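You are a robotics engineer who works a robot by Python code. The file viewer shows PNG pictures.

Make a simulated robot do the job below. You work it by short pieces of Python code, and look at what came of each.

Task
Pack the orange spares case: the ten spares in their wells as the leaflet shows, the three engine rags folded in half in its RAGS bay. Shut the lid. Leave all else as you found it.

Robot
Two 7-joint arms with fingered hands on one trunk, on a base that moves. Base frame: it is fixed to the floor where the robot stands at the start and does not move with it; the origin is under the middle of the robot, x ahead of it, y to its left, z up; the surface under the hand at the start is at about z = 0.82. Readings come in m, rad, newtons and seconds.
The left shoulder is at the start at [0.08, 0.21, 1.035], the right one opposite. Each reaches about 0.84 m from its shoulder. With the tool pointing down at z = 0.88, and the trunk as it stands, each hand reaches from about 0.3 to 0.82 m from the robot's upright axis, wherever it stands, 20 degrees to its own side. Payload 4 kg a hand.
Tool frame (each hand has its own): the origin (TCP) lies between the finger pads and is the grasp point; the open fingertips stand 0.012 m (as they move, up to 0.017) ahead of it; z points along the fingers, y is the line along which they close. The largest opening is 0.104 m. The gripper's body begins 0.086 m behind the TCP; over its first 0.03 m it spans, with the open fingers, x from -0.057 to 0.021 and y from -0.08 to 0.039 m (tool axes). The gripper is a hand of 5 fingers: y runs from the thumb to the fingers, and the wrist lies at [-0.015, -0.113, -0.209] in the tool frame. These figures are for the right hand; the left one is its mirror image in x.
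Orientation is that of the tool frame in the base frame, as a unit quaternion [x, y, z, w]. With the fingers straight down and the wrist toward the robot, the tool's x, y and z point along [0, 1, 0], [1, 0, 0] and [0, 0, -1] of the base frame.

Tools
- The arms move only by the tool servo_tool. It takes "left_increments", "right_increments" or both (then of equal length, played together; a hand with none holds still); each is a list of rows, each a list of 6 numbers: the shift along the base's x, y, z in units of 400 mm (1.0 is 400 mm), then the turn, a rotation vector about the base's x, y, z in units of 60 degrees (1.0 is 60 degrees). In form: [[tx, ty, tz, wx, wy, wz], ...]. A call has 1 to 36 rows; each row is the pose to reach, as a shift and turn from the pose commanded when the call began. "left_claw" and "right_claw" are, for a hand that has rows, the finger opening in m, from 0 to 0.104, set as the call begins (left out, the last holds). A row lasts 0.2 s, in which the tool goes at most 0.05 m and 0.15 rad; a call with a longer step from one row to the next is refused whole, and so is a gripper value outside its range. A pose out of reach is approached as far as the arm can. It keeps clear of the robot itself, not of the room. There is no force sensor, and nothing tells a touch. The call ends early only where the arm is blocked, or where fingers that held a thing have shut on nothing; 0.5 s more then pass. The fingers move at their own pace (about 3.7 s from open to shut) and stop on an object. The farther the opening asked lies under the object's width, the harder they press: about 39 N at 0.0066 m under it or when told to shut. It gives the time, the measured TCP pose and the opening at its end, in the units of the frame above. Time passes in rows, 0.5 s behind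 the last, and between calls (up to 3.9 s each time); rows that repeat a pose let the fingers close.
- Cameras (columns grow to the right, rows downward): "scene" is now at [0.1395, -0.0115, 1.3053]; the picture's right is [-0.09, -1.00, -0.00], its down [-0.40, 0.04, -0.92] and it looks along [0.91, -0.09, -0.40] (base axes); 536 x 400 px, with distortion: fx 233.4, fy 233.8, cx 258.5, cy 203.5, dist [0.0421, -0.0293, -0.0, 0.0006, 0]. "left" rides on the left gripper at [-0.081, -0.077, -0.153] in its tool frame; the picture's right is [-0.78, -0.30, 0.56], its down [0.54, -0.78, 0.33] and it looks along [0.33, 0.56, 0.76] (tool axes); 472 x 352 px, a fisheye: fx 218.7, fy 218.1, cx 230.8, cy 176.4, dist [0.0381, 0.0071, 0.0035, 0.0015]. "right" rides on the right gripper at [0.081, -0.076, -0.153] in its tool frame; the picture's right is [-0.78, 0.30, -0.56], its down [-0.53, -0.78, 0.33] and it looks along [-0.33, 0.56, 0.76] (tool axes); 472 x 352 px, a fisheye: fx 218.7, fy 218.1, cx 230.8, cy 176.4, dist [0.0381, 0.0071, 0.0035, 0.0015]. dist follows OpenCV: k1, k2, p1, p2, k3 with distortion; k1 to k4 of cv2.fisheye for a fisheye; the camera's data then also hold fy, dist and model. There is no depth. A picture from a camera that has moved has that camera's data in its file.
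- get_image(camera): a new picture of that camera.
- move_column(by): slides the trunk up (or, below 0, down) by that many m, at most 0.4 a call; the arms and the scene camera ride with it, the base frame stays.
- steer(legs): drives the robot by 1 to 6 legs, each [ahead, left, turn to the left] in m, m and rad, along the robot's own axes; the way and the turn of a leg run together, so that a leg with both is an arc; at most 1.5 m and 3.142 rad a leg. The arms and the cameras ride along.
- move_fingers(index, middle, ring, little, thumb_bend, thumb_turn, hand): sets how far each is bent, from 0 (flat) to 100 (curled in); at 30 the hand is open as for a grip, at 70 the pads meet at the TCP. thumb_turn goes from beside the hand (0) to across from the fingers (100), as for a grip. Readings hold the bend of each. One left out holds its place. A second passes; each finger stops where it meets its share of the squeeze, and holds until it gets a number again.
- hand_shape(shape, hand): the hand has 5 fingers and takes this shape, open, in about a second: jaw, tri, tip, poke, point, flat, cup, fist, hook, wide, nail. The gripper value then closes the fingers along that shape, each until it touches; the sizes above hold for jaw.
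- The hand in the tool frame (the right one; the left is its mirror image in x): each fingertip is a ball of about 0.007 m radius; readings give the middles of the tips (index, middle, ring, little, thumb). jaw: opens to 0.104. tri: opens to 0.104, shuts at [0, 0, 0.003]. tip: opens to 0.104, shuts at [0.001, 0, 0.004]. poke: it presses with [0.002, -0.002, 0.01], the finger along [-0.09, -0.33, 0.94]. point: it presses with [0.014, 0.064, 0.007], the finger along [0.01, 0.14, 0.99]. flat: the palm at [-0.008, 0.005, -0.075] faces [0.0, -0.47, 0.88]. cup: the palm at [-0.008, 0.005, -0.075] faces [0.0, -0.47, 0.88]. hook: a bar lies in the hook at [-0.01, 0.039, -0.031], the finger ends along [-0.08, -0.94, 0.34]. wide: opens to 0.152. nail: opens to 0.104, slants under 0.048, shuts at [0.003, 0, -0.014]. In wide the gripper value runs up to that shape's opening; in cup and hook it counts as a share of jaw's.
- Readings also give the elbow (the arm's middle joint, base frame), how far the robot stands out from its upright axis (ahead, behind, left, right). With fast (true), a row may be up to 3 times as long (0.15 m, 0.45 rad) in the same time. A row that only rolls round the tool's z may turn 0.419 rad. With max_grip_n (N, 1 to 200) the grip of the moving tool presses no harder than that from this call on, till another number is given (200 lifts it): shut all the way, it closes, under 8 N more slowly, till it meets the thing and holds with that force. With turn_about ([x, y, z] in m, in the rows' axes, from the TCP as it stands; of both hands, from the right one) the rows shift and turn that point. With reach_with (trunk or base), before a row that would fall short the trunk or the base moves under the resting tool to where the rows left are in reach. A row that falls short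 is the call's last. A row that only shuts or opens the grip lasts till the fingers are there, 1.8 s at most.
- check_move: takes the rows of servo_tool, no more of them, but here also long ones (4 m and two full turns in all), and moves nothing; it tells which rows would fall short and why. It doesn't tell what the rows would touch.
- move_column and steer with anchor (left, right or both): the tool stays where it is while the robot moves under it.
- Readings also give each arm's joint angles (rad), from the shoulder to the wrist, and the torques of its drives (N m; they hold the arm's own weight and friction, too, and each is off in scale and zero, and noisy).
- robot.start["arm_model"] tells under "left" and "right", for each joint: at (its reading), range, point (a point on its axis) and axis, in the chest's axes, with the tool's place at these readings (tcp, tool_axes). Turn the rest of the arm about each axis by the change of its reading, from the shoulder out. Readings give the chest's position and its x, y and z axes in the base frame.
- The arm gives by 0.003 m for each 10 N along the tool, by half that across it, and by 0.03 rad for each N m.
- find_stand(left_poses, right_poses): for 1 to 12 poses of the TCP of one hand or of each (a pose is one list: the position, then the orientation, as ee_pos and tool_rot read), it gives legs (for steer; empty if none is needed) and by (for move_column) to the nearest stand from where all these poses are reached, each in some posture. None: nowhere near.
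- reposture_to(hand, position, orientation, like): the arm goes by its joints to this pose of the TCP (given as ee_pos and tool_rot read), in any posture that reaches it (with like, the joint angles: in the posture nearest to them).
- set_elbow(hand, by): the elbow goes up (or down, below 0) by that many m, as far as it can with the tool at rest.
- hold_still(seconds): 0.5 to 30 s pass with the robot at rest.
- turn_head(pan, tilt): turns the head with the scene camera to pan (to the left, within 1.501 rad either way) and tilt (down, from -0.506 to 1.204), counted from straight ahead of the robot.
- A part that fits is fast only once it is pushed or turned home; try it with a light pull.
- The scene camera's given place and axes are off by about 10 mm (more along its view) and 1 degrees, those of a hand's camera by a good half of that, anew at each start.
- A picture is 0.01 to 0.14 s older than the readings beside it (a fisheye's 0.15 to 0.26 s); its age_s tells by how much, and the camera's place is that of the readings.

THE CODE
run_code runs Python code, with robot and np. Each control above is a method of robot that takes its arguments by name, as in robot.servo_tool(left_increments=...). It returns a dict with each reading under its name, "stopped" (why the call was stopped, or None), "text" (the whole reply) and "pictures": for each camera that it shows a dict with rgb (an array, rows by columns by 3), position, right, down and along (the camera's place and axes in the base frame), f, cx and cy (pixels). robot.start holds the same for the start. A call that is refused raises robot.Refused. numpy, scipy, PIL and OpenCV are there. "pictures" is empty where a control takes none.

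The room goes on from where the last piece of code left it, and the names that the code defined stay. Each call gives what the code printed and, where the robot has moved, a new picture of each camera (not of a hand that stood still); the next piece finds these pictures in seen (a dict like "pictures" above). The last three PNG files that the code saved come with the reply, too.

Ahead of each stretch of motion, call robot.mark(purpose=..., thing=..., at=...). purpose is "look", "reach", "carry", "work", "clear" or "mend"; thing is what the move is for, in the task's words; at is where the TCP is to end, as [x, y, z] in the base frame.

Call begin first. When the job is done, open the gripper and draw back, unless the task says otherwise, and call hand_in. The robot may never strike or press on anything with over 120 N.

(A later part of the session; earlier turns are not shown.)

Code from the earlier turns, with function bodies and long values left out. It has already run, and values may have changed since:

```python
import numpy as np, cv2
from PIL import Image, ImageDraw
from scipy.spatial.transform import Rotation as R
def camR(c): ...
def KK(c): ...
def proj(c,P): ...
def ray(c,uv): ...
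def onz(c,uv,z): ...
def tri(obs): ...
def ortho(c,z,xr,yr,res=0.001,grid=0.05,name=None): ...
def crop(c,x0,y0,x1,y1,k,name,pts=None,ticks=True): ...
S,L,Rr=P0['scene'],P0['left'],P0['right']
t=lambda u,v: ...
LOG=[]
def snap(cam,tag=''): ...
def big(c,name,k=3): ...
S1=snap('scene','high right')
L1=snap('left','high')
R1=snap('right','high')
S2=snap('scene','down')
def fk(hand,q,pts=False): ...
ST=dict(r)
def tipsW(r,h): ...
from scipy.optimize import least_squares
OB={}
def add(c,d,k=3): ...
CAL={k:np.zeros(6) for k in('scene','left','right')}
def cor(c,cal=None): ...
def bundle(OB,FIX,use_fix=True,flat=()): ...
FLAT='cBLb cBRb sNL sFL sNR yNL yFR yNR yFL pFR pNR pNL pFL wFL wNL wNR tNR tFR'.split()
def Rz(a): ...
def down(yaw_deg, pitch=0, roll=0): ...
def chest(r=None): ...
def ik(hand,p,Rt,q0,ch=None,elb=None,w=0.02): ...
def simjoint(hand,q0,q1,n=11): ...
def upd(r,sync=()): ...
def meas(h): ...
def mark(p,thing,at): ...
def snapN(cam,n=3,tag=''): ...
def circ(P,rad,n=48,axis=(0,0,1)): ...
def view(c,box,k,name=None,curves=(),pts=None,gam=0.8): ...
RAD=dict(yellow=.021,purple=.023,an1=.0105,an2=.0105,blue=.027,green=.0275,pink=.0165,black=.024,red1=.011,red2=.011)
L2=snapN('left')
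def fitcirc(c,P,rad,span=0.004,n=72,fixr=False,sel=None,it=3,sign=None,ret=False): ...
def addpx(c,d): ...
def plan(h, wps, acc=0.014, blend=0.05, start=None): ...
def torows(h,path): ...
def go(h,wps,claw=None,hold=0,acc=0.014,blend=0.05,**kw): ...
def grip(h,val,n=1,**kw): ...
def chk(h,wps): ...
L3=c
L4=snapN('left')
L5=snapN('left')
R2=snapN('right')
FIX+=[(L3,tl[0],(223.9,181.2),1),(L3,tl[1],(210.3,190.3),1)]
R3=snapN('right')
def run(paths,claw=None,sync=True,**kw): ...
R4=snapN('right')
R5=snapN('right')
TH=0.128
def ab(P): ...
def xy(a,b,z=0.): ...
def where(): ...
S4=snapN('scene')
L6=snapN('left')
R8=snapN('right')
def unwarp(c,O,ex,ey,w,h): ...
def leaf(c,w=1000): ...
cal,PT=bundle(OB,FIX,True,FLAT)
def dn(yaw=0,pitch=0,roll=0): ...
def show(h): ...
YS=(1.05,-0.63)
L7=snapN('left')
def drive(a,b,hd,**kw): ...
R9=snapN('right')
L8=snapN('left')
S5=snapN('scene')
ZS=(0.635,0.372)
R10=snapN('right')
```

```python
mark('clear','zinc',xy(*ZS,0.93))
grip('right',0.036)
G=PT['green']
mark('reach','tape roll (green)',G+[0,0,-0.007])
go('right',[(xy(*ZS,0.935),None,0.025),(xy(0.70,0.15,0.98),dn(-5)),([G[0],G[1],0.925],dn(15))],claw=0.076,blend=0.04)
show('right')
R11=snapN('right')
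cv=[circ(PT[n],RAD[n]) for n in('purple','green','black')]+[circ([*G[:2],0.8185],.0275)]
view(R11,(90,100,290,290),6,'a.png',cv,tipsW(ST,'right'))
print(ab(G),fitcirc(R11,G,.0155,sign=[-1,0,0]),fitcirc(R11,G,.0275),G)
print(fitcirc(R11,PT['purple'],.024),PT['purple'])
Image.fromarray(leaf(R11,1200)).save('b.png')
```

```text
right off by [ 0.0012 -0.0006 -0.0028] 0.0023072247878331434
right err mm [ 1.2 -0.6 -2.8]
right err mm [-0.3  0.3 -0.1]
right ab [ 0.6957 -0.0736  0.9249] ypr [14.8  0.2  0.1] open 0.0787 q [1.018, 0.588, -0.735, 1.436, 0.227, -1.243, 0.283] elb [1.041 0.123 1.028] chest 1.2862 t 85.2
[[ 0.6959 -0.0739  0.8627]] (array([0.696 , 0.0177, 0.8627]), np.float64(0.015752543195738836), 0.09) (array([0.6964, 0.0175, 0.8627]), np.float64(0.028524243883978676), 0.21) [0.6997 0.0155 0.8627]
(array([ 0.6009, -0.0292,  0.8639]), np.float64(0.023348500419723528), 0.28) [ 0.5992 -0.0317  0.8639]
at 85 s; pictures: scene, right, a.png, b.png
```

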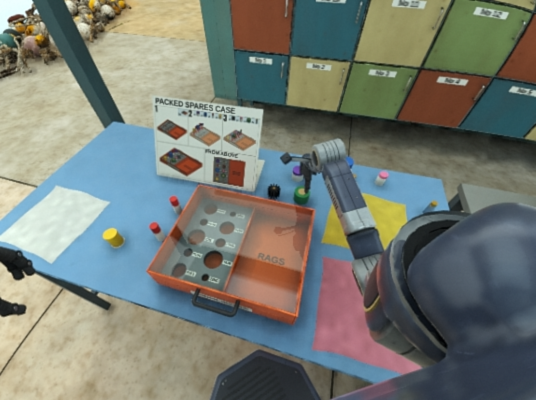

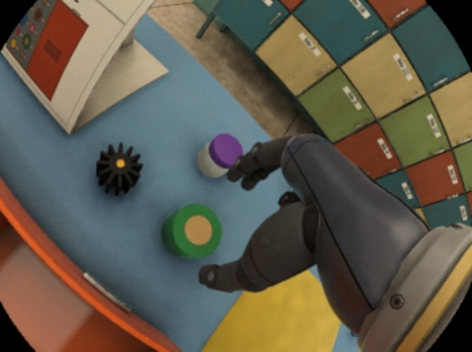

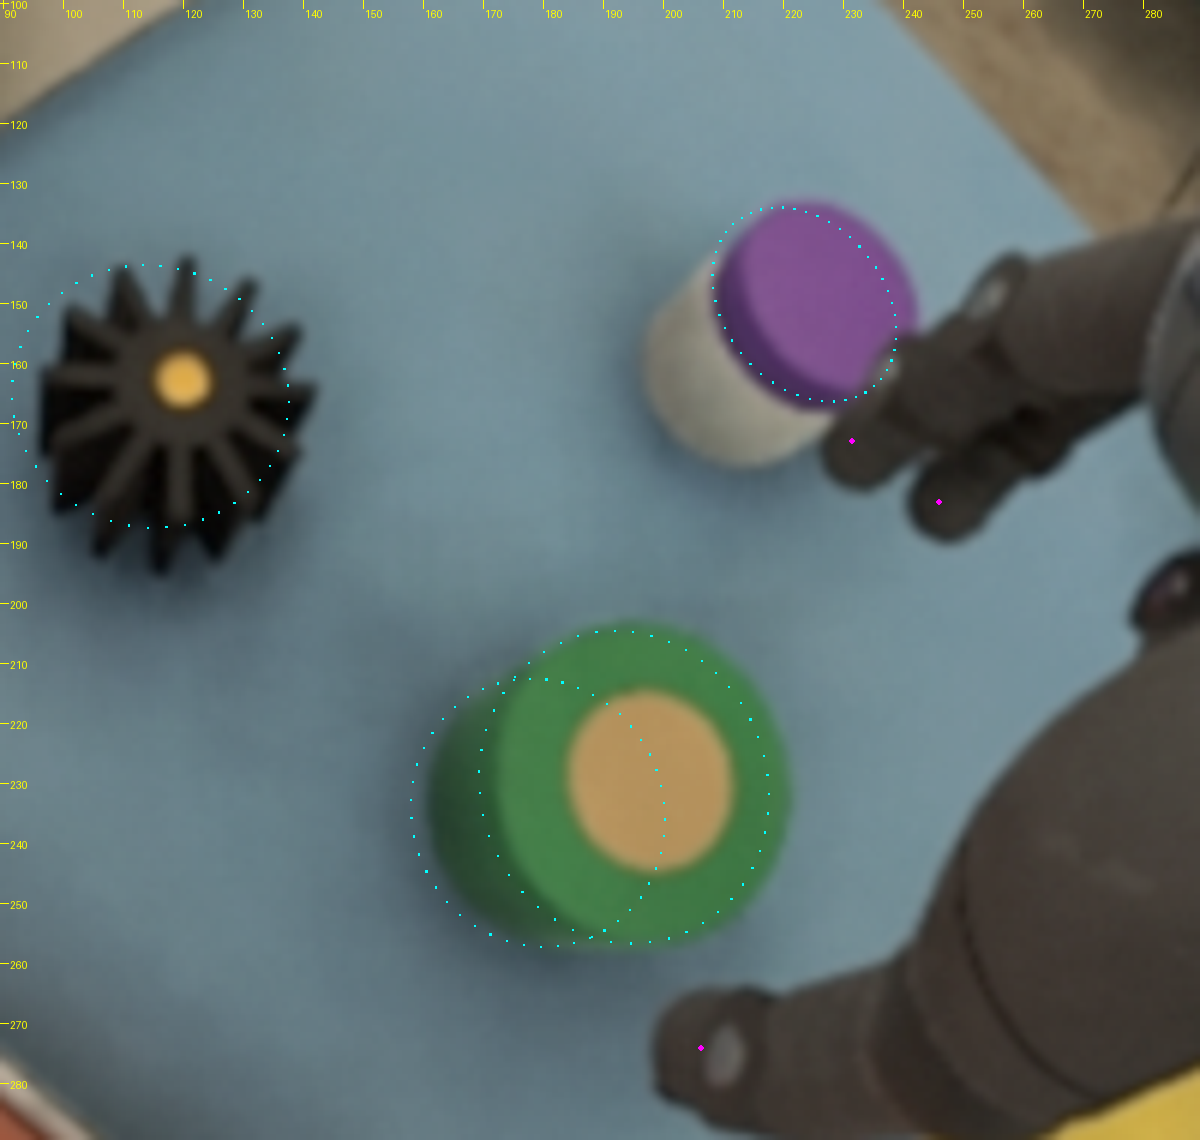

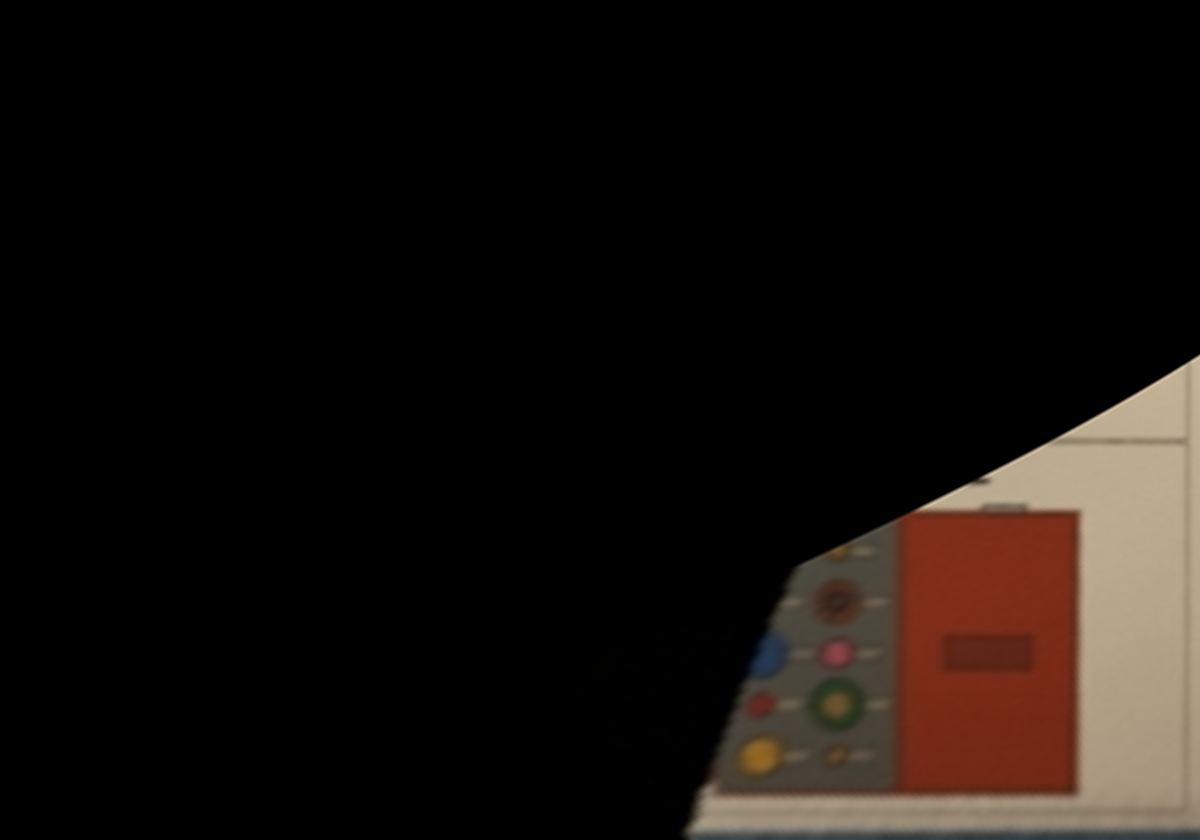

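```python
for c in (S,L,Rr,S1,S2,L1,R1,L2,L3,L4,L5,R2,R3,R4,R5): c['stand']=0
for c in (S4,L6,R8,L7): c['stand']=1
for c in (R9,L8,S5,R10,R11): c['stand']=2
STAND=2; SO={0:np.zeros(3),1:np.zeros(3),2:np.zeros(3)}; PIV=xy(0.95,-0.2)
_snapN=snapN
def snapN(cam,n=3,tag=''):
    c=_snapN(cam,n,tag); c['stand']=STAND; return c
def cor(c,cal=None,so=None):
    x=(CAL if cal is None else cal)[c['cam']]; M=camR(c); d=dict(c)
    p=c['position']+x[:3]@M; M2=R.from_rotvec(x[3:]).as_matrix().T@M
    if so is not False:
        s=(SO if so is None else so).get(c.get('stand'),np.zeros(3)); Q=Rz(s[2]).as_matrix(); p=PIV+Q@(p-PIV)+[s[0],s[1],0]; M2=M2@Q.T
    d['position']=p; d['right'],d['down'],d['along']=M2; return d
def bundle(verbose=True):
    global PT
    names=[n for n in OB if len(OB[n])>=2]; X0=np.array([tri([(cor(c),u) for c,u in OB[n]])[0] for n in names])
    cams={}
    for i,n in enumerate(names):
        for c,u in OB[n]: cams.setdefault(id(c),(c,[],[],[])); e=cams[id(c)]; e[1].append(i); e[2].append(u); e[3].append(0.35 if n[0]=='W' else 0.6)
    fl=[names.index(n) for n in FLAT if n in names]; wl=[i for i,n in enumerate(names) if n[0]=='W']
    sts=sorted({c['stand'] for c,*_ in cams.values()}-{STAND}); m=20+3*len(sts)
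    def f(x):
        cal={k:x[6*i:6*i+6] for i,k in enumerate(('scene','left','right'))}; so={s:x[20+3*i:23+3*i] for i,s in enumerate(sts)}; X=x[m:].reshape(-1,3); o=[]
        for c,ii,uu,sg in cams.values(): o.append(((proj(cor(c,cal,so),X[ii])-np.array(uu))/np.array(sg)[:,None]).ravel())
        for c,P,u,s in FIX: o.append((proj(cor(c,cal,False),P)[0]-u)/s)
        o.append(x[:18]/np.tile([.008,.008,.012,.012,.012,.012],3)); o.append((X[fl,2]-x[18])/0.0015); o.append((X[wl,2]-x[19])/0.0004); o.append([(x[19]-0.843)/0.02]); o.append(x[20:m]/0.006)
        return np.concatenate(o)
    s=least_squares(f,np.r_[CAL['scene'],CAL['left'],CAL['right'],0.819,0.843,np.concatenate([SO.get(k,np.zeros(3)) for k in sts]),X0.ravel()],loss='soft_l1',f_scale=2,x_scale=0.01,max_nfev=12)
    sd=np.sqrt(np.diag(np.linalg.inv(s.jac.T@s.jac)))
    for i,k in enumerate(('scene','left','right')): CAL[k]=s.x[6*i:6*i+6]; print(k,CAL[k],sd[6*i:6*i+6])
    for i,k in enumerate(sts): SO[k]=s.x[20+3*i:23+3*i]
    SO[STAND]=np.zeros(3)
    print('rms',np.sqrt(np.mean(s.fun**2)).round(2),'table',s.x[18].round(4),'foam',s.x[19].round(4),sd[18:20],SO)
    PT.update(zip(names,s.x[m:].reshape(-1,3)))
def resid(ns):
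    for n in ns: print(n,ab(PT[n])[0],[float(np.abs(proj(cor(c),PT[n])[0]-u).max().round(1)) for c,u in OB[n]])
WN=[['Wpurple','Wplug1','Wblue','Wplug2','Wyellow'],['Wzinc1','Wblack','Wpink','Wgreen','Wzinc2']]
WR=dict(Wpurple=.023,Wplug1=.0135,Wblue=.0285,Wplug2=.0135,Wyellow=.0215,Wzinc1=.0105,Wblack=.025,Wpink=.0163,Wgreen=.029,Wzinc2=.0105)
for j in(0,1):
    for i in range(5): PT[WN[j][i]]=xy(0.850+0.0592*i,-0.3765+0.085*j,0.843)
for c in (L6,R8,R9,L8):
    o=[]
    for n in WR:
        P,rad,e=fitcirc(c,PT[n],WR[n],span=0.006,sign=[0.3,1,1],it=4); o.append((n,ab(P)[0,:2],round(rad,4),e))
        if e<0.3 and abs(rad-WR[n])<0.0015: addpx(c,{n:proj(cor(c),P)[0]})
    print(c['cam']); [print('  ',*x) for x in o]
add(R9,dict(cFRt=(209,317),cBRt=(668,358),cBLt=(789,893),yNR=(889,871),yFR=(665,962),pNR=(610,995),wFL=(233,80),wNL=(481,133),sTR=(887,109),red1=(418,265),red2=(559,293),yellowS=(350,157),pink=(992,988)))
add(L8,dict(cFRt=(1032,500),cBRt=(1068,129),wNL=(746,307),wNR=(586,315),tNR=(656,108),red1=(966,323),red2=(988,208),yellowS=(805,395)))
addpx(R11,dict(green=proj(cor(R11),fitcirc(R11,G,.0155,sign=[-1,0,0])[0])[0],black=(120,162.8),purple=(227.3,148.5)))
bundle(); resid(list(WR)+'green black purple red1 red2 yellowS blue pink an2 cFRt cBRt cFLt cBLt'.split())
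```

```text
left
   Wpurple [ 0.848  -0.3763] 0.0242 0.35
   Wplug1 [ 0.9079 -0.3763] 0.0136 0.36
   Wblue [ 0.9669 -0.3763] 0.0285 0.34
   Wplug2 [ 1.0264 -0.3762] 0.0135 0.16
   Wyellow [ 1.0854 -0.376 ] 0.0217 0.26
   Wzinc1 [ 0.8481 -0.2915] 0.0106 0.35
   Wblack [ 0.9074 -0.2912] 0.0255 0.31
   Wpink [ 0.9667 -0.2911] 0.0165 0.19
   Wgreen [ 1.0261 -0.291 ] 0.0294 0.37
   Wzinc2 [ 1.085  -0.2906] 0.0108 0.24
right
   Wpurple [ 0.8522 -0.3775] 0.0234 0.3
   Wplug1 [ 0.9112 -0.377 ] 0.0134 0.31
   Wblue [ 0.9698 -0.3765] 0.0285 0.31
   Wplug2 [ 1.0294 -0.3765] 0.0136 0.23
   Wyellow [ 1.0885 -0.3761] 0.0218 0.19
   Wzinc1 [ 0.8515 -0.2927] 0.0106 0.32
   Wblack [ 0.9107 -0.2919] 0.0256 0.3
   Wpink [ 0.9693 -0.2917] 0.0164 0.28
   Wgreen [ 1.0289 -0.2909] 0.0295 0.18
   Wzinc2 [ 1.088  -0.2907] 0.0105 0.26
right
   Wpurple [ 0.8518 -0.3772] 0.0234 0.38
   Wplug1 [ 0.9111 -0.3766] 0.0136 0.38
   Wblue [ 0.9695 -0.3763] 0.0285 0.23
   Wplug2 [ 1.0287 -0.3761] 0.0136 0.21
   Wyellow [ 1.0877 -0.3757] 0.0218 0.23
   Wzinc1 [ 0.8513 -0.2919] 0.0104 0.39
   Wblack [ 0.9102 -0.2915] 0.0256 0.26
   Wpink [ 0.9691 -0.2911] 0.0162 0.24
   Wgreen [ 1.0283 -0.2905] 0.0295 0.25
   Wzinc2 [ 1.0873 -0.2899] 0.0106 0.25
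left
   Wpurple [ 0.8491 -0.3777] 0.0237 0.41
   Wplug1 [ 0.9083 -0.3776] 0.0133 0.35
   Wblue [ 0.9672 -0.3773] 0.0286 0.26
   Wplug2 [ 1.0265 -0.377 ] 0.0137 0.29
   Wyellow [ 1.0859 -0.377 ] 0.0217 0.37
   Wzinc1 [ 0.849  -0.2921] 0.0101 0.5
   Wblack [ 0.908  -0.2924] 0.0255 0.44
   Wpink [ 0.9668 -0.2925] 0.0165 0.29
   Wgreen [ 1.0264 -0.2921] 0.0297 0.25
   Wzinc2 [ 1.0855 -0.2915] 0.0104 0.28
scene [-0.0008 -0.0022 -0.0064 -0.0017 -0.0023  0.01  ] [0.001  0.0011 0.0007 0.0012 0.0011 0.0008]
left [ 0.0031 -0.0013 -0.0077  0.0036  0.0069 -0.0008] [0.0005 0.0005 0.0008 0.0011 0.0011 0.0009]
right [ 0.0048 -0.0024  0.0119 -0.0079 -0.0076  0.0067] [0.0004 0.0004 0.0008 0.001  0.0009 0.0009]
rms 0.84 table 0.8197 foam 0.8448 [0.0011 0.0011] {0: array([-0.0017,  0.0009,  0.0019]), 1: array([-0.0011,  0.0003,  0.0002]), 2: array([0., 0., 0.])}
Traceback (most recent call last):
  File "code27", line 51, in <module>
    bundle(); resid(list(WR)+'green black purple red1 red2 yellowS blue pink an2 cFRt cBRt cFLt cBLt'.split())
              ~~~~~^^^^^^^^^^^^^^^^^^^^^^^^^^^^^^^^^^^^^^^^^^^^^^^^^^^^^^^^^^^^^^^^^^^^^^^^^^^^^^^^^^^^^^^^^^^
  File "code27", line 37, in resid
    for n in ns: print(n,ab(PT[n])[0],[float(np.abs(proj(cor(c),PT[n])[0]-u).max().round(1)) for c,u in OB[n]])
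                                                                                                        ~~^^^
KeyError: 'Wpurple'
at 85 s; pictures: none, as the robot has not moved
```

```python
WR=dict(Wpurple=.0235,Wplug1=.0135,Wblue=.0285,Wplug2=.0135,Wyellow=.0217,Wzinc1=.0105,Wblack=.0255,Wpink=.0164,Wgreen=.0295,Wzinc2=.0105)
for n in WR: OB[n]=[]
for c in (L6,R8,R9,L8):
    for n in WR:
        P,rad,e=fitcirc(c,PT[n],WR[n],span=0.005,sign=[0.3,1,1],it=4)
        if e<0.45 and abs(rad-WR[n])<0.001: addpx(c,{n:proj(cor(c),P)[0]})
bundle(); resid(list(WR)+'green black purple red1 red2 yellowS blue pink an2 cFRt cBRt cFLt cBLt'.split())
for c,P,u,s in FIX: print(c['cam'],(proj(cor(c,so=False),P)[0]-u).round(1))
G=PT['green'];print(fitcirc(R11,G,.0155,sign=[-1,0,0]),fitcirc(R11,G,.0275),G)
```

```text
scene [-0.0007 -0.0021 -0.0063 -0.0015 -0.0023  0.01  ] [0.001  0.0011 0.0007 0.0012 0.0011 0.0008]
left [ 0.0032 -0.0014 -0.0076  0.0035  0.0073 -0.0009] [0.0005 0.0005 0.0008 0.0011 0.0011 0.0008]
right [ 0.0049 -0.0023  0.0118 -0.0079 -0.0071  0.007 ] [0.0004 0.0004 0.0008 0.001  0.0009 0.0009]
rms 0.83 table 0.8199 foam 0.8451 [0.0011 0.001 ] {0: array([-0.0016,  0.0012,  0.002 ]), 1: array([-0.0007,  0.0002,  0.0002]), 2: array([0., 0., 0.])}
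Wpurple [ 0.8512 -0.3765  0.8452] [0.5, 0.2, 0.3, 0.1]
Wplug1 [ 0.9103 -0.3761  0.8452] [0.3, 0.1, 0.3, 0.1]
Wblue [ 0.9689 -0.3759  0.8451] [0.3, 0.2, 0.3, 0.1]
Wplug2 [ 1.0282 -0.3758  0.8452] [0.3, 0.2, 0.2, 0.1]
Wyellow [ 1.0871 -0.3756  0.8451] [0.4, 0.3, 0.2, 0.2]
Wzinc1 [ 0.851  -0.2916  0.8452] [0.4, 0.1, 0.3]
Wblack [ 0.9099 -0.2912  0.8452] [0.3, 0.2, 0.3, 0.1]
Wpink [ 0.9687 -0.2911  0.8451] [0.2, 0.1, 0.3, 0.2]
Wgreen [ 1.0279 -0.2907  0.8451] [0.4, 0.2, 0.2, 0.3]
Wzinc2 [ 1.0868 -0.2902  0.8451] [0.5, 0.2, 0.3, 0.2]
green [ 0.6938 -0.0726  0.8638] [0.3, 0.5, 0.3, 0.7, 0.9, 0.3, 0.3, 0.6, 0.6, 0.2, 1.1, 0.9]
black [ 0.7007 -0.1784  0.8581] [0.5, 0.0, 0.7, 0.7, 0.1, 0.3, 1.0, 0.6, 0.6, 1.3, 1.4]
purple [ 0.5876 -0.1069  0.8659] [0.3, 0.5, 1.1, 0.6, 0.1, 0.3, 0.6, 0.7, 0.5, 0.3, 1.4, 1.0]
red1 [ 0.994  -0.4969  0.8951] [0.6, 1.3, 0.6, 0.0, 0.6, 0.3, 0.4, 0.5, 0.5]
red2 [ 0.8798 -0.4926  0.8952] [0.5, 0.2, 0.7, 0.7, 0.4, 0.4, 0.9, 1.0]
yellowS [ 1.0493 -0.6245  0.8778] [0.3, 0.4]
blue [0.5034 0.0678 0.8817] [0.0, 0.3, 0.3, 0.4, 0.3]
pink [0.5274 0.2126 0.8667] [0.3, 0.3, 0.1, 0.1, 0.5]
an2 [0.5766 0.1008 0.873 ] [0.3, 0.2, 0.8, 0.4, 0.2, 0.3, 0.4]
cFRt [ 1.1335 -0.4269  0.9097] [1.6, 1.0, 0.1, 0.9, 0.4, 1.2, 0.3, 0.2, 1.0, 0.1, 1.8]
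cBRt [ 0.8054 -0.4272  0.91  ] [0.6, 0.7, 1.1, 0.7, 0.6, 0.6, 0.5, 0.5, 0.9, 0.5]
cFLt [ 1.1305 -0.0198  0.9088] [0.1, 0.8, 1.0, 0.3, 0.1, 1.2, 0.3, 0.2, 0.6]
cBLt [ 0.8043 -0.0208  0.9099] [1.1, 0.8, 0.8, 1.4, 0.8, 1.7, 1.1, 0.7, 0.6]
left [0.1 0.2]
left [-0.1 -0.1]
left [-0.5 -0.3]
left [-1.2 -2.5]
right [-0.9 -0.3]
right [-1.5 -0.5]
right [-0.1 -0.5]
right [ 0.9 -2.7]
right [-1.4 -0.4]
right [-0.8 -0.4]
right [-0.1  1.3]
left [-0.7 -0.1]
left [-0.7 -0.4]
(array([0.6967, 0.0174, 0.8638]), np.float64(0.01575575539802912), 0.1) (array([0.6971, 0.0172, 0.8638]), np.float64(0.028524846286738677), 0.21) [0.6974 0.0165 0.8638]
at 85 s; pictures: none, as the robot has not moved
```

```python
def inhand(h,P):
    p,Rm=meas(h); return Rm.inv().apply(np.array(P)-p)
G=np.array([0.697,0.0172,0.864])
go('right',[(G+[0,0,0.02],None,0.025),(G+[0,0,-0.007],None,0.012)],claw=0.072,blend=0.015)
show('right')
c0=snapN('right'); print(fitcirc(c0,G,.0157,sign=[-1,0,0]))
grip('right',0.0,n=2,max_grip_n=12)
show('right');print(ST['right_fingertips'])
c1=snapN('right'); print(fitcirc(c1,G,.0157,sign=[-1,0,0]))
Image.fromarray(np.hstack([np.array(view(c,(160,160,290,290),5,None,[circ(G,.028),circ([*G[:2],.82],.028)],tipsW(c['st'],'right'),gam=0.6)) for c in (c0,c1)])).save('a.png')
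```

```text
right err mm [ 0.3  0.1 -0.5]
right ab [ 0.6938 -0.0719  0.8565] ypr [14.9  0.   0.2] open 0.0701 q [1.026, 0.52, -0.768, 1.288, 0.194, -1.042, 0.271] elb [1.059 0.121 1.018] chest 1.2854 t 86.6
(array([0.6981, 0.0158, 0.864 ]), np.float64(0.01555740177250229), 0.07)
right err mm [-0.3  0.1  0.5]
right ab [ 0.6935 -0.0717  0.857 ] ypr [14.8  0.   0.2] open 0.049 q [1.026, 0.52, -0.768, 1.29, 0.195, -1.044, 0.272] elb [1.058 0.121 1.018] chest 1.2854 t 88.5
[[0.0091, 0.0318, 0.0045], [-0.0093, 0.0303, 0.0041], [-0.0242, -0.007, -0.0618], [-0.0352, -0.0065, -0.0671], [0.0005, -0.0346, 0.0036]]
(array([0.6965, 0.0161, 0.864 ]), np.float64(0.015819072007789373), 0.06)
at 89 s; pictures: scene, right, a.png
```

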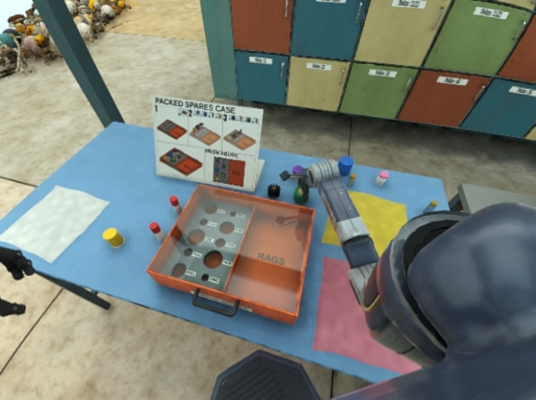

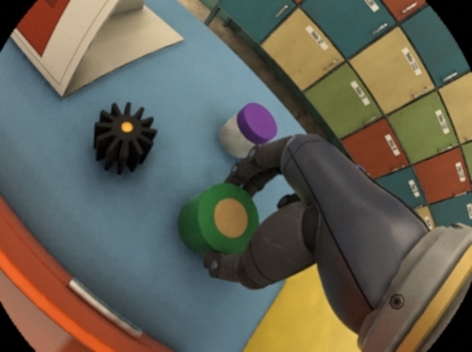

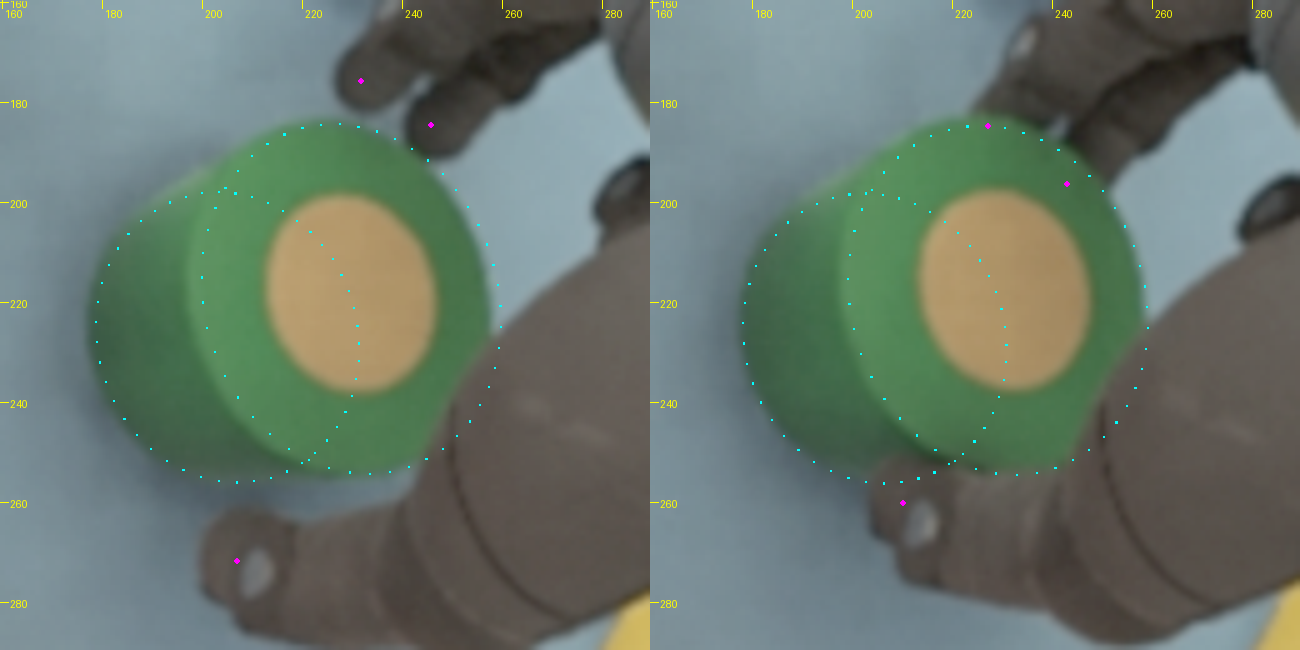

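```python
addpx(c0,{'green':proj(cor(c0),fitcirc(c0,G,.0157,sign=[-1,0,0])[0])[0]})
GS=(0.728,0.372)
mark('carry','tape roll, out of the way of the lid',xy(*GS,0.857))
go('right',[(G+[0,0,0.06],None,0.025),(xy(*GS,0.93),dn(-31)),(xy(*GS,0.868),None,0.02),(xy(*GS,0.857),None,0.005)],blend=0.04)
show('right')
mark('clear','tape roll',xy(*GS,0.93))
grip('right',0.072)
cg=snapN('right')
B=PT['black']
mark('reach','pump impeller (black)',B+[0,0,-0.006])
go('right',[(xy(*GS,0.935),None,0.025),(xy(0.70,0.1,0.97),dn(0)),([B[0],B[1],0.91],dn(27))],claw=0.068,blend=0.04)
show('right')
R12=snapN('right')
view(R12,(150,150,280,290),8,'a.png',[circ(B,.024),circ([*B[:2],.82],.024)],tipsW(ST,'right'),gam=0.5)
print(B,fitcirc(R12,B,.0045,span=0.003,sign=[-1,0,0]))
Image.fromarray(leaf(R12,1200)).save('b.png')
```

```text
right err mm [-0.5  0.5  1. ]
right ab [0.7276 0.3726 0.858 ] ypr [-30.8   0.2   0.1] open 0.0483 q [1.574, 0.555, -0.283, 1.122, 0.147, -1.009, 0.007] elb [1.092 0.179 1.021] chest 1.2863 t 93.2
right err mm [ 0.  -0.2 -0.9]
right err mm [ 0.9 -1.1  0. ]
right ab [ 0.7014 -0.1796  0.91  ] ypr [27.  -0.4 -0.3] open 0.0698 q [0.735, 0.668, -0.675, 1.243, 0.255, -1.152, 0.244] elb [1.013 0.078 1.041] chest 1.2864 t 98.9
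[ 0.7177 -0.0875  0.8581] (array([ 0.7168, -0.092 ,  0.8581]), np.float64(0.004155175929451004), 0.09)
at 99 s; pictures: scene, right, a.png, b.png
```

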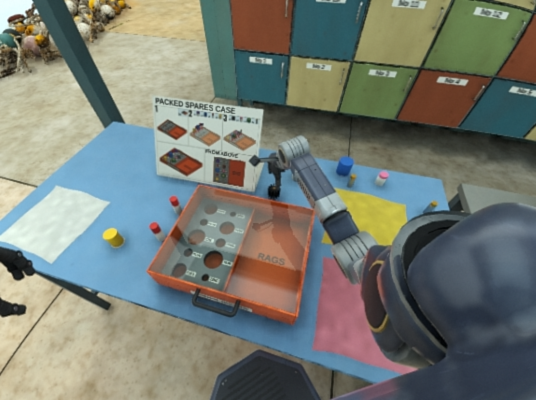

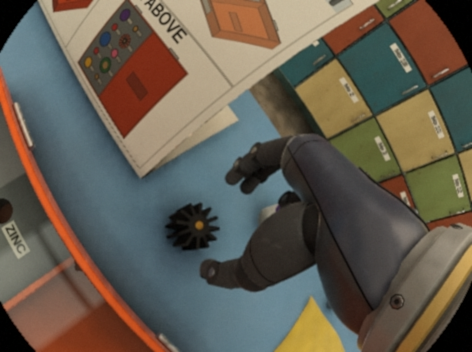

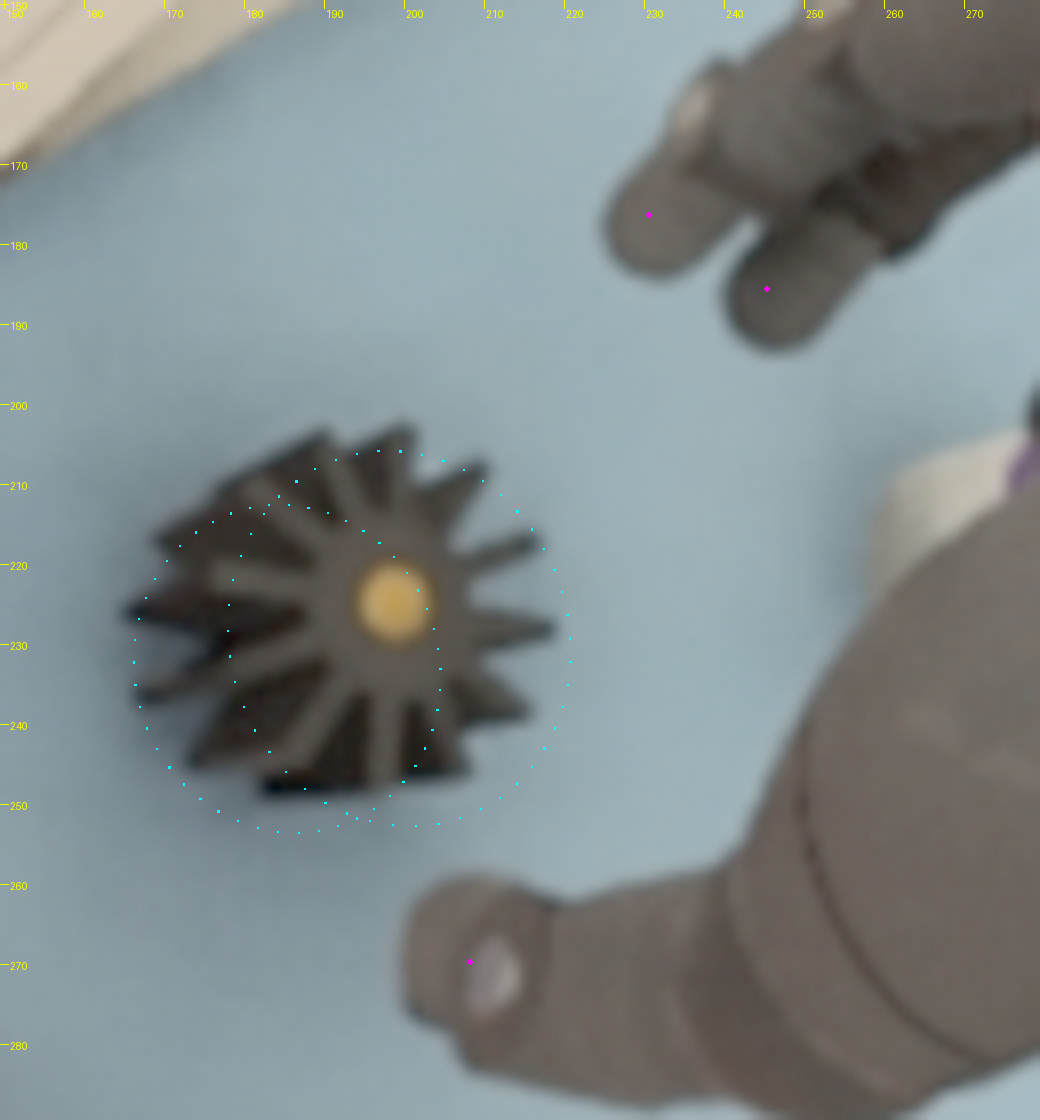

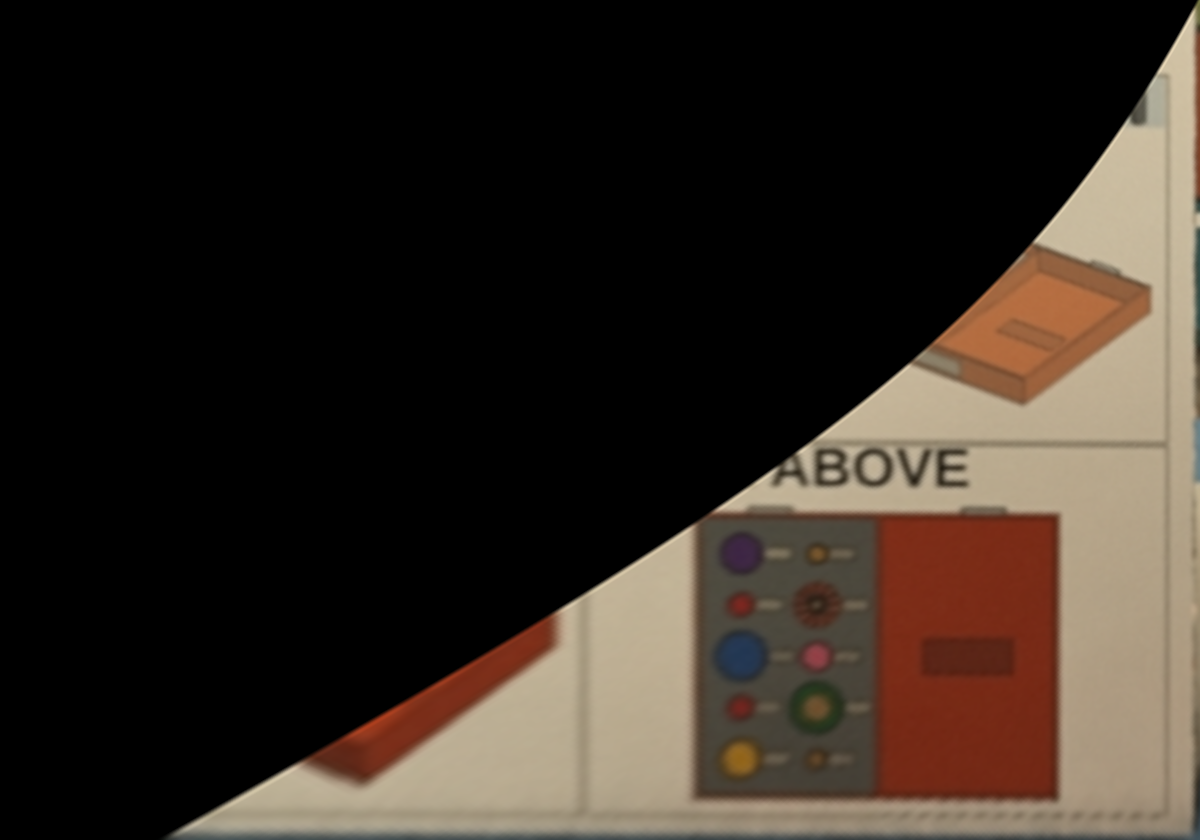

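```python
hub=lambda c,P:proj(cor(c),fitcirc(c,P,.0043,span=0.004,sign=[-1,0,0])[0])[0]
B0=np.array([0.7168,-0.091,0.8581])
ob=[(cor(c),hub(c,onz(cor(c),[u],0.858)[0])) for c,u in((R11,(120,162.8)),(c0,(126.5,127.5)),(R12,(198.8,224.7)))]
print([u for _,u in ob]); print(tri(ob))
for cc,u in ob: print(onz(cc,[u],0.858))
view(R12,(0,0,472,352),3,'a.png',[circ(PT[n],WR[n]) for n in WR],np.array([PT[n] for n in('sFL','sNL','cBRt','cBLt','yNR','black')]))
print({k:v for k,v in R12.items() if k not in('rgb','st')})
p,Rm=meas('right'); print(Rm.inv().apply(R12['position']-p), camR(R12)@Rm.as_matrix())
```

```text
[array([120.1145, 162.8604]), array([126.6026, 127.1605]), array([198.9398, 224.7521])]
(array([ 0.713 , -0.0907,  0.8496]), [array([-0.5, -1. ]), array([0.7, 0.8]), array([-0.1,  0.5])])
[[ 0.7161 -0.0871  0.858 ]]
[[ 0.7171 -0.088   0.858 ]]
[[ 0.7168 -0.092   0.858 ]]
{'position': array([ 0.8272, -0.1135,  1.0629]), 'right': array([-0.6826,  0.4704,  0.5592]), 'down': array([ 0.3413,  0.8819, -0.3253]), 'along': array([-0.6461, -0.0311, -0.7625]), 'f': 218.7, 'cx': 230.8, 'cy': 176.4, 'fy': 218.1, 'dist': array([0.0381, 0.0071, 0.0035, 0.0015]), 'model': 'fisheye', 'age_s': 0.185, 'cam': 'right', 'tag': '', 'diff': 5.467353620955316, 'stand': 2}
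[ 0.0809 -0.0766 -0.1529] [[-0.7764  0.2953 -0.5568]
 [-0.5343 -0.777   0.333 ]
 [-0.3343  0.556   0.761 ]]
at 99 s; pictures: a.png
```

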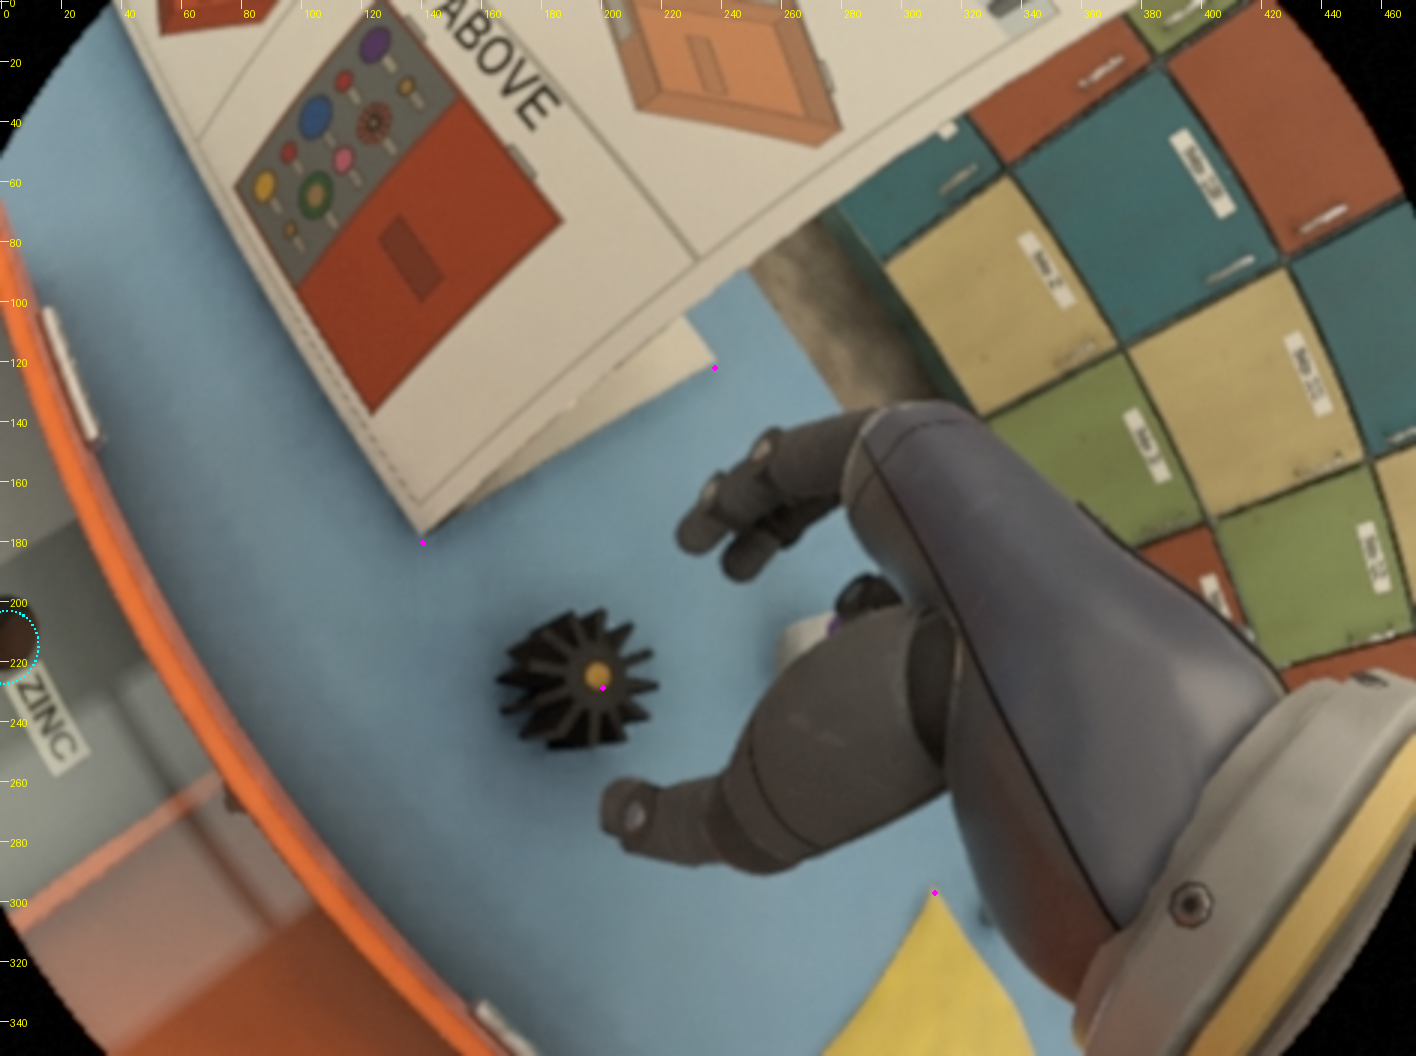

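```python
addpx(R12,{'black':ob[2][1]}); addpx(c0,{'black':ob[1][1]})
add(R12,dict(sFL=(423,537),sNL=(717,360),yNR=(935,890))); add(R11,dict(sFL=(70.5*3+1,134*3+1),sNL=(168*3+1,71.5*3+1)))
OB['sFL'].pop();OB['sNL'].pop()
bundle(); resid(['black','sFL','sNL','yNR','green'])
tp=onz(cor(R12),[(219,228),(217,217),(209.5,207.5),(200,203),(190,203.5),(181.5,210),(176,221),(178,233.5),(186,244),(197,247.5),(208,246),(216,238.5)],0.856)
B=tp.mean(0); d=ab(tp)-ab(B); ang=(np.degrees(np.arctan2(-d[:,1],-d[:,0])))
print(B,np.hypot(d[:,0],d[:,1]),ang%30)
bl=np.degrees(np.angle(np.exp(1j*np.radians(ang)*12).mean()))/12
yw=bl+15+30*round((27-bl-15)/30); print('blade',bl,'yaw',yw)
go('right',[(B+[0,0,0.02],dn(yw),0.02),(B+[0,0,-0.007],None,0.012)],claw=0.064,blend=0.015)
show('right')
c0=snapN('right'); print(fitcirc(c0,B+[0,0,0.001],.0043,sign=[-1,0,0]))
view(c0,(160,160,290,290),8,'a.png',[circ(B,.024),circ([*B[:2],.82],.024)],tipsW(ST,'right'),gam=0.6)
```

```text
scene [-0.0005 -0.002  -0.0063 -0.0013 -0.0025  0.0099] [0.001  0.0011 0.0007 0.0012 0.0011 0.0008]
left [ 0.0033 -0.0014 -0.0074  0.0035  0.0071 -0.0012] [0.0005 0.0005 0.0008 0.0011 0.0011 0.0008]
right [ 0.0049 -0.0022  0.012  -0.0075 -0.0068  0.0068] [0.0004 0.0004 0.0008 0.0009 0.0009 0.0009]
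rms 0.87 table 0.8194 foam 0.8446 [0.0011 0.001 ] {0: array([-0.0032,  0.0008,  0.0026]), 1: array([-0.0008, -0.0001,  0.0006]), 2: array([0., 0., 0.])}
black [ 0.6997 -0.1793  0.8567] [0.5, 0.0, 0.5, 0.5, 0.1, 0.2, 1.2, 0.5, 0.6, 1.0, 1.6, 3.1, 0.5]
sFL [ 0.7096 -0.258   0.8212] [0.5, 1.0, 0.3, 0.6, 0.5, 0.4, 1.0, 0.1, 0.5]
sNL [ 0.5183 -0.266   0.8207] [0.1, 0.5, 0.2, 0.9, 1.3, 0.2, 0.4, 0.8, 1.3, 1.7]
yNR [0.599  0.0449 0.8192] [0.5, 0.4, 1.4, 0.9, 0.1, 0.3, 0.5, 1.3, 1.1, 0.8, 0.1, 0.2]
green [ 0.6932 -0.0728  0.8625] [0.4, 0.8, 0.5, 0.5, 0.8, 0.3, 0.4, 0.4, 0.6, 0.1, 0.9, 1.4, 0.2]
[ 0.7161 -0.0918  0.856 ] [0.0241 0.0241 0.0235 0.0233 0.0235 0.0233 0.0245 0.0243 0.0242 0.0232 0.0238 0.0241] [15.9476 15.006  17.2336 16.5732 15.078  14.7892 15.8559 15.1152 16.0295 15.6571 16.4457 16.8391]
blade -14.119711516438846 yaw 30.880288483561152
right err mm [-0.2  0.4 -0.2]
right ab [ 0.6984 -0.182   0.8488] ypr [30.7  0.5  0.1] open 0.0656 q [0.728, 0.621, -0.677, 1.086, 0.293, -0.941, 0.134] elb [1.025 0.078 1.033] chest 1.2864 t 100.3
(array([ 0.7166, -0.0887,  0.857 ]), np.float64(0.004216679485498826), 0.13)
at 100 s; pictures: scene, right, a.png
```

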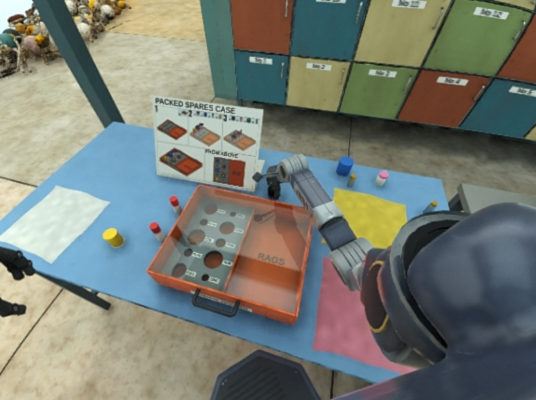

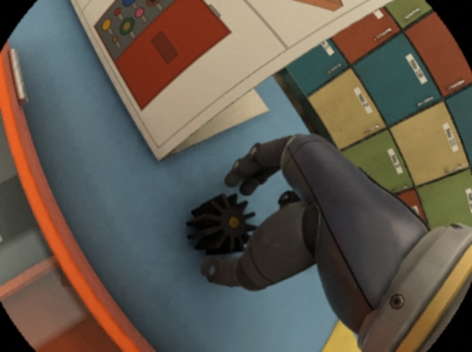

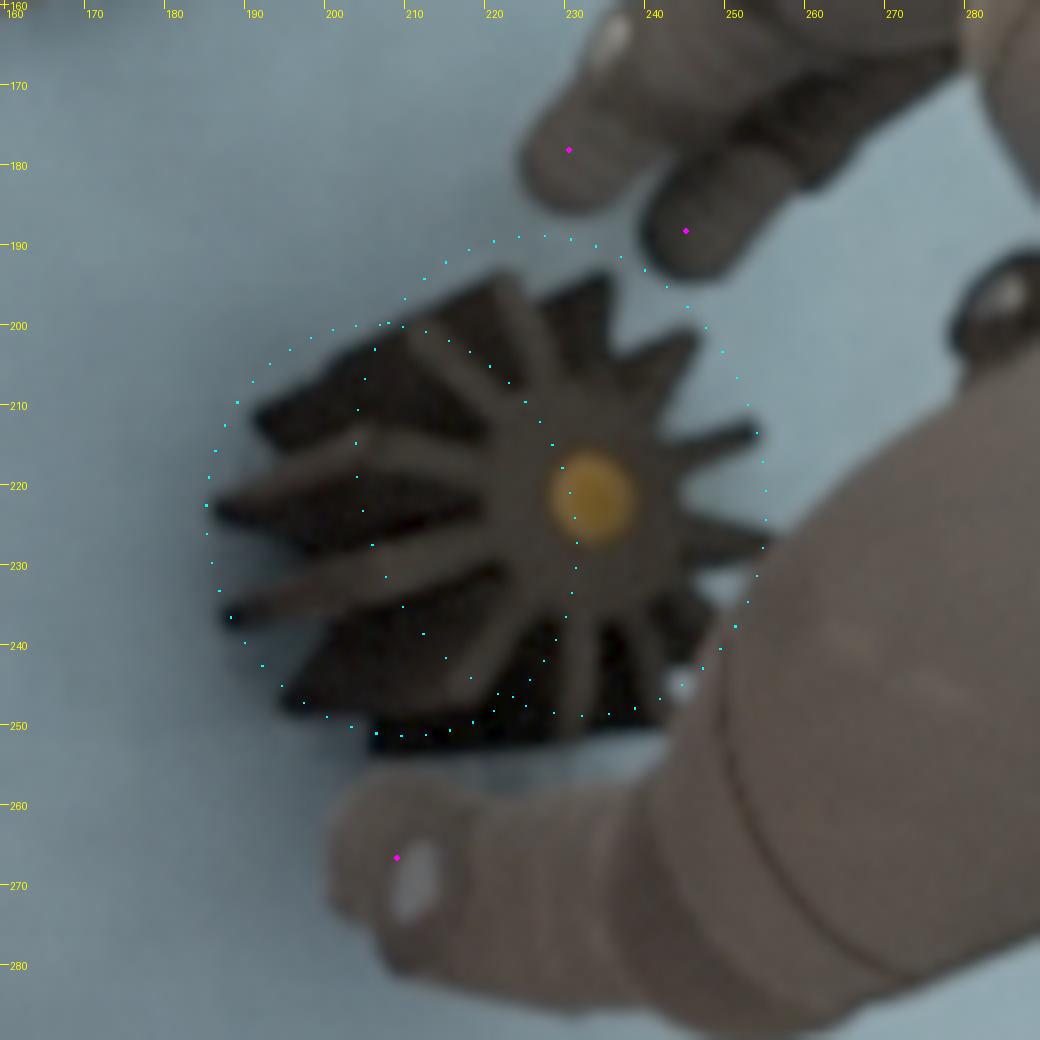

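```python
print(c0['position'],c0['along'],c0['diff'])
for i in range(4):
    r=robot.get_image(camera='right'); c=dict(r['pictures']['right']); c['cam']='right'; c['stand']=2
    P=fitcirc(c,B+[0,0,0.001],.0043,sign=[-1,0,0])[0]
    print(c['position'],c['along'],c['age_s'],P,proj(cor(c),P)[0])
print(r['text']); print(proj(cor(c0),fitcirc(c0,B+[0,0,0.001],.0043,sign=[-1,0,0])[0]))
for c in LOG:
    if 'st' in c and c['cam']!='scene':
        h=c['cam']; st=c['st']; Rm=R.from_quat(st[h+'_tool_rot']); print(h,st['time_s'],(Rm.inv().apply(c['position']-st[h+'_ee_pos'])*1000).round(1),(camR(c)@Rm.as_matrix())[2],round(c['diff'],1))
```

```text
[ 0.8269 -0.1071  1.0014] [-0.6468 -0.0832 -0.7581] 1.981213084232152
[ 0.8269 -0.1071  1.0014] [-0.6468 -0.0832 -0.7581] 0.185 [ 0.7166 -0.0887  0.857 ] [233.4989 221.8148]
[ 0.8269 -0.1071  1.0014] [-0.6468 -0.0832 -0.7581] 0.185 [ 0.7166 -0.0887  0.857 ] [233.468 221.794]
[ 0.8269 -0.1071  1.0014] [-0.6468 -0.0832 -0.7581] 0.185 [ 0.7165 -0.0887  0.857 ] [233.5496 221.8082]
[ 0.8269 -0.1071  1.0014] [-0.6468 -0.0832 -0.7581] 0.185 [ 0.7166 -0.0887  0.857 ] [233.5062 221.8368]
taken
[[233.4991 221.7674]]
left 11.8 [ -81.9  -76.7 -153.7] [0.335  0.5546 0.7617] 3.8
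left 13.6 [ -81.7  -76.6 -153.6] [0.3347 0.5548 0.7617] 4.5
left 15.7 [ -81.7  -76.7 -153.5] [0.3346 0.5552 0.7615] 4.6
left 19.5 [ -81.8  -76.7 -153.7] [0.3349 0.5549 0.7615] 3.8
right 24.5 [  81.5  -76.5 -153. ] [-0.3336  0.5553  0.7618] 6.8
right 25.9 [  81.6  -76.4 -153. ] [-0.3339  0.5548  0.7621] 8.3
right 27.8 [  81.6  -76.3 -153. ] [-0.3339  0.5545  0.7622] 1.2
right 31.2 [  81.3  -76.8 -153. ] [-0.3327  0.5565  0.7613] 4.3
right 33.2 [  81.3  -76.8 -153. ] [-0.3324  0.5562  0.7617] 1.3
right 45.6 [  81.4  -76.3 -153. ] [-0.335   0.5567  0.7601] 2.9
left 61.7 [ -80.9  -75.8 -153.6] [0.3327 0.5546 0.7627] 5.4
right 61.7 [  81.   -76.6 -152.8] [-0.3353  0.5556  0.7608] 1.6
left 64.8 [ -81.2  -75.7 -153.6] [0.3332 0.5543 0.7627] 6.6
right 71.9 [  80.8  -76.5 -153.2] [-0.3341  0.5542  0.7624] 6.6
left 71.9 [ -81.5  -75.8 -153.5] [0.3337 0.5548 0.7621] 9.6
right 78.4 [  81.2  -76.1 -152.8] [-0.3362  0.5552  0.7607] 3.7
right 85.2 [  80.8  -76.5 -153.1] [-0.3336  0.555   0.762 ] 1.2
right 86.6 [  81.1  -76.4 -153. ] [-0.3351  0.5546  0.7617] 2.5
right 88.5 [  81.   -76.6 -153. ] [-0.3343  0.5553  0.7615] 7.6
right 94.7 [  81.2  -76.5 -152.9] [-0.3353  0.5564  0.7603] 10.0
right 98.9 [  80.9  -76.6 -152.9] [-0.3343  0.556   0.761 ] 5.5
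right 100.3 [  81.   -76.5 -153.1] [-0.3344  0.5545  0.7621] 2.0
at 100 s; pictures: none, as the robot has not moved
```

```python
B=np.array([0.7166,-0.0887,0.857])
run({'right':[(B+[0,0,-0.0085],dn(31))]*7},{'right':0.0},max_grip_n=12)
show('right');print(ST['right_fingertips'])
c1=snapN('right'); print(fitcirc(c1,B,.0043,sign=[-1,0,0]))
view(c1,(160,160,290,290),8,'a.png',[circ(B,.024),circ([*B[:2],.82],.024)],tipsW(ST,'right'),gam=0.6)
```

```text
right err mm [-0.1 -0.3 -0.2]
right ab [ 0.6993 -0.1797  0.8483] ypr [31.2 -0.1  0.2] open 0.0406 q [0.733, 0.623, -0.677, 1.086, 0.309, -0.949, 0.115] elb [1.025 0.079 1.034] chest 1.2864 t 102.2
[[0.009, 0.026, 0.004], [-0.0087, 0.0246, 0.0025], [-0.0255, -0.0074, -0.0614], [-0.0358, -0.0079, -0.0671], [0.0004, -0.0314, 0.0031]]
(array([ 0.7148, -0.0885,  0.857 ]), np.float64(0.004194017054555448), 0.12)
at 102 s; pictures: scene, right, a.png
```

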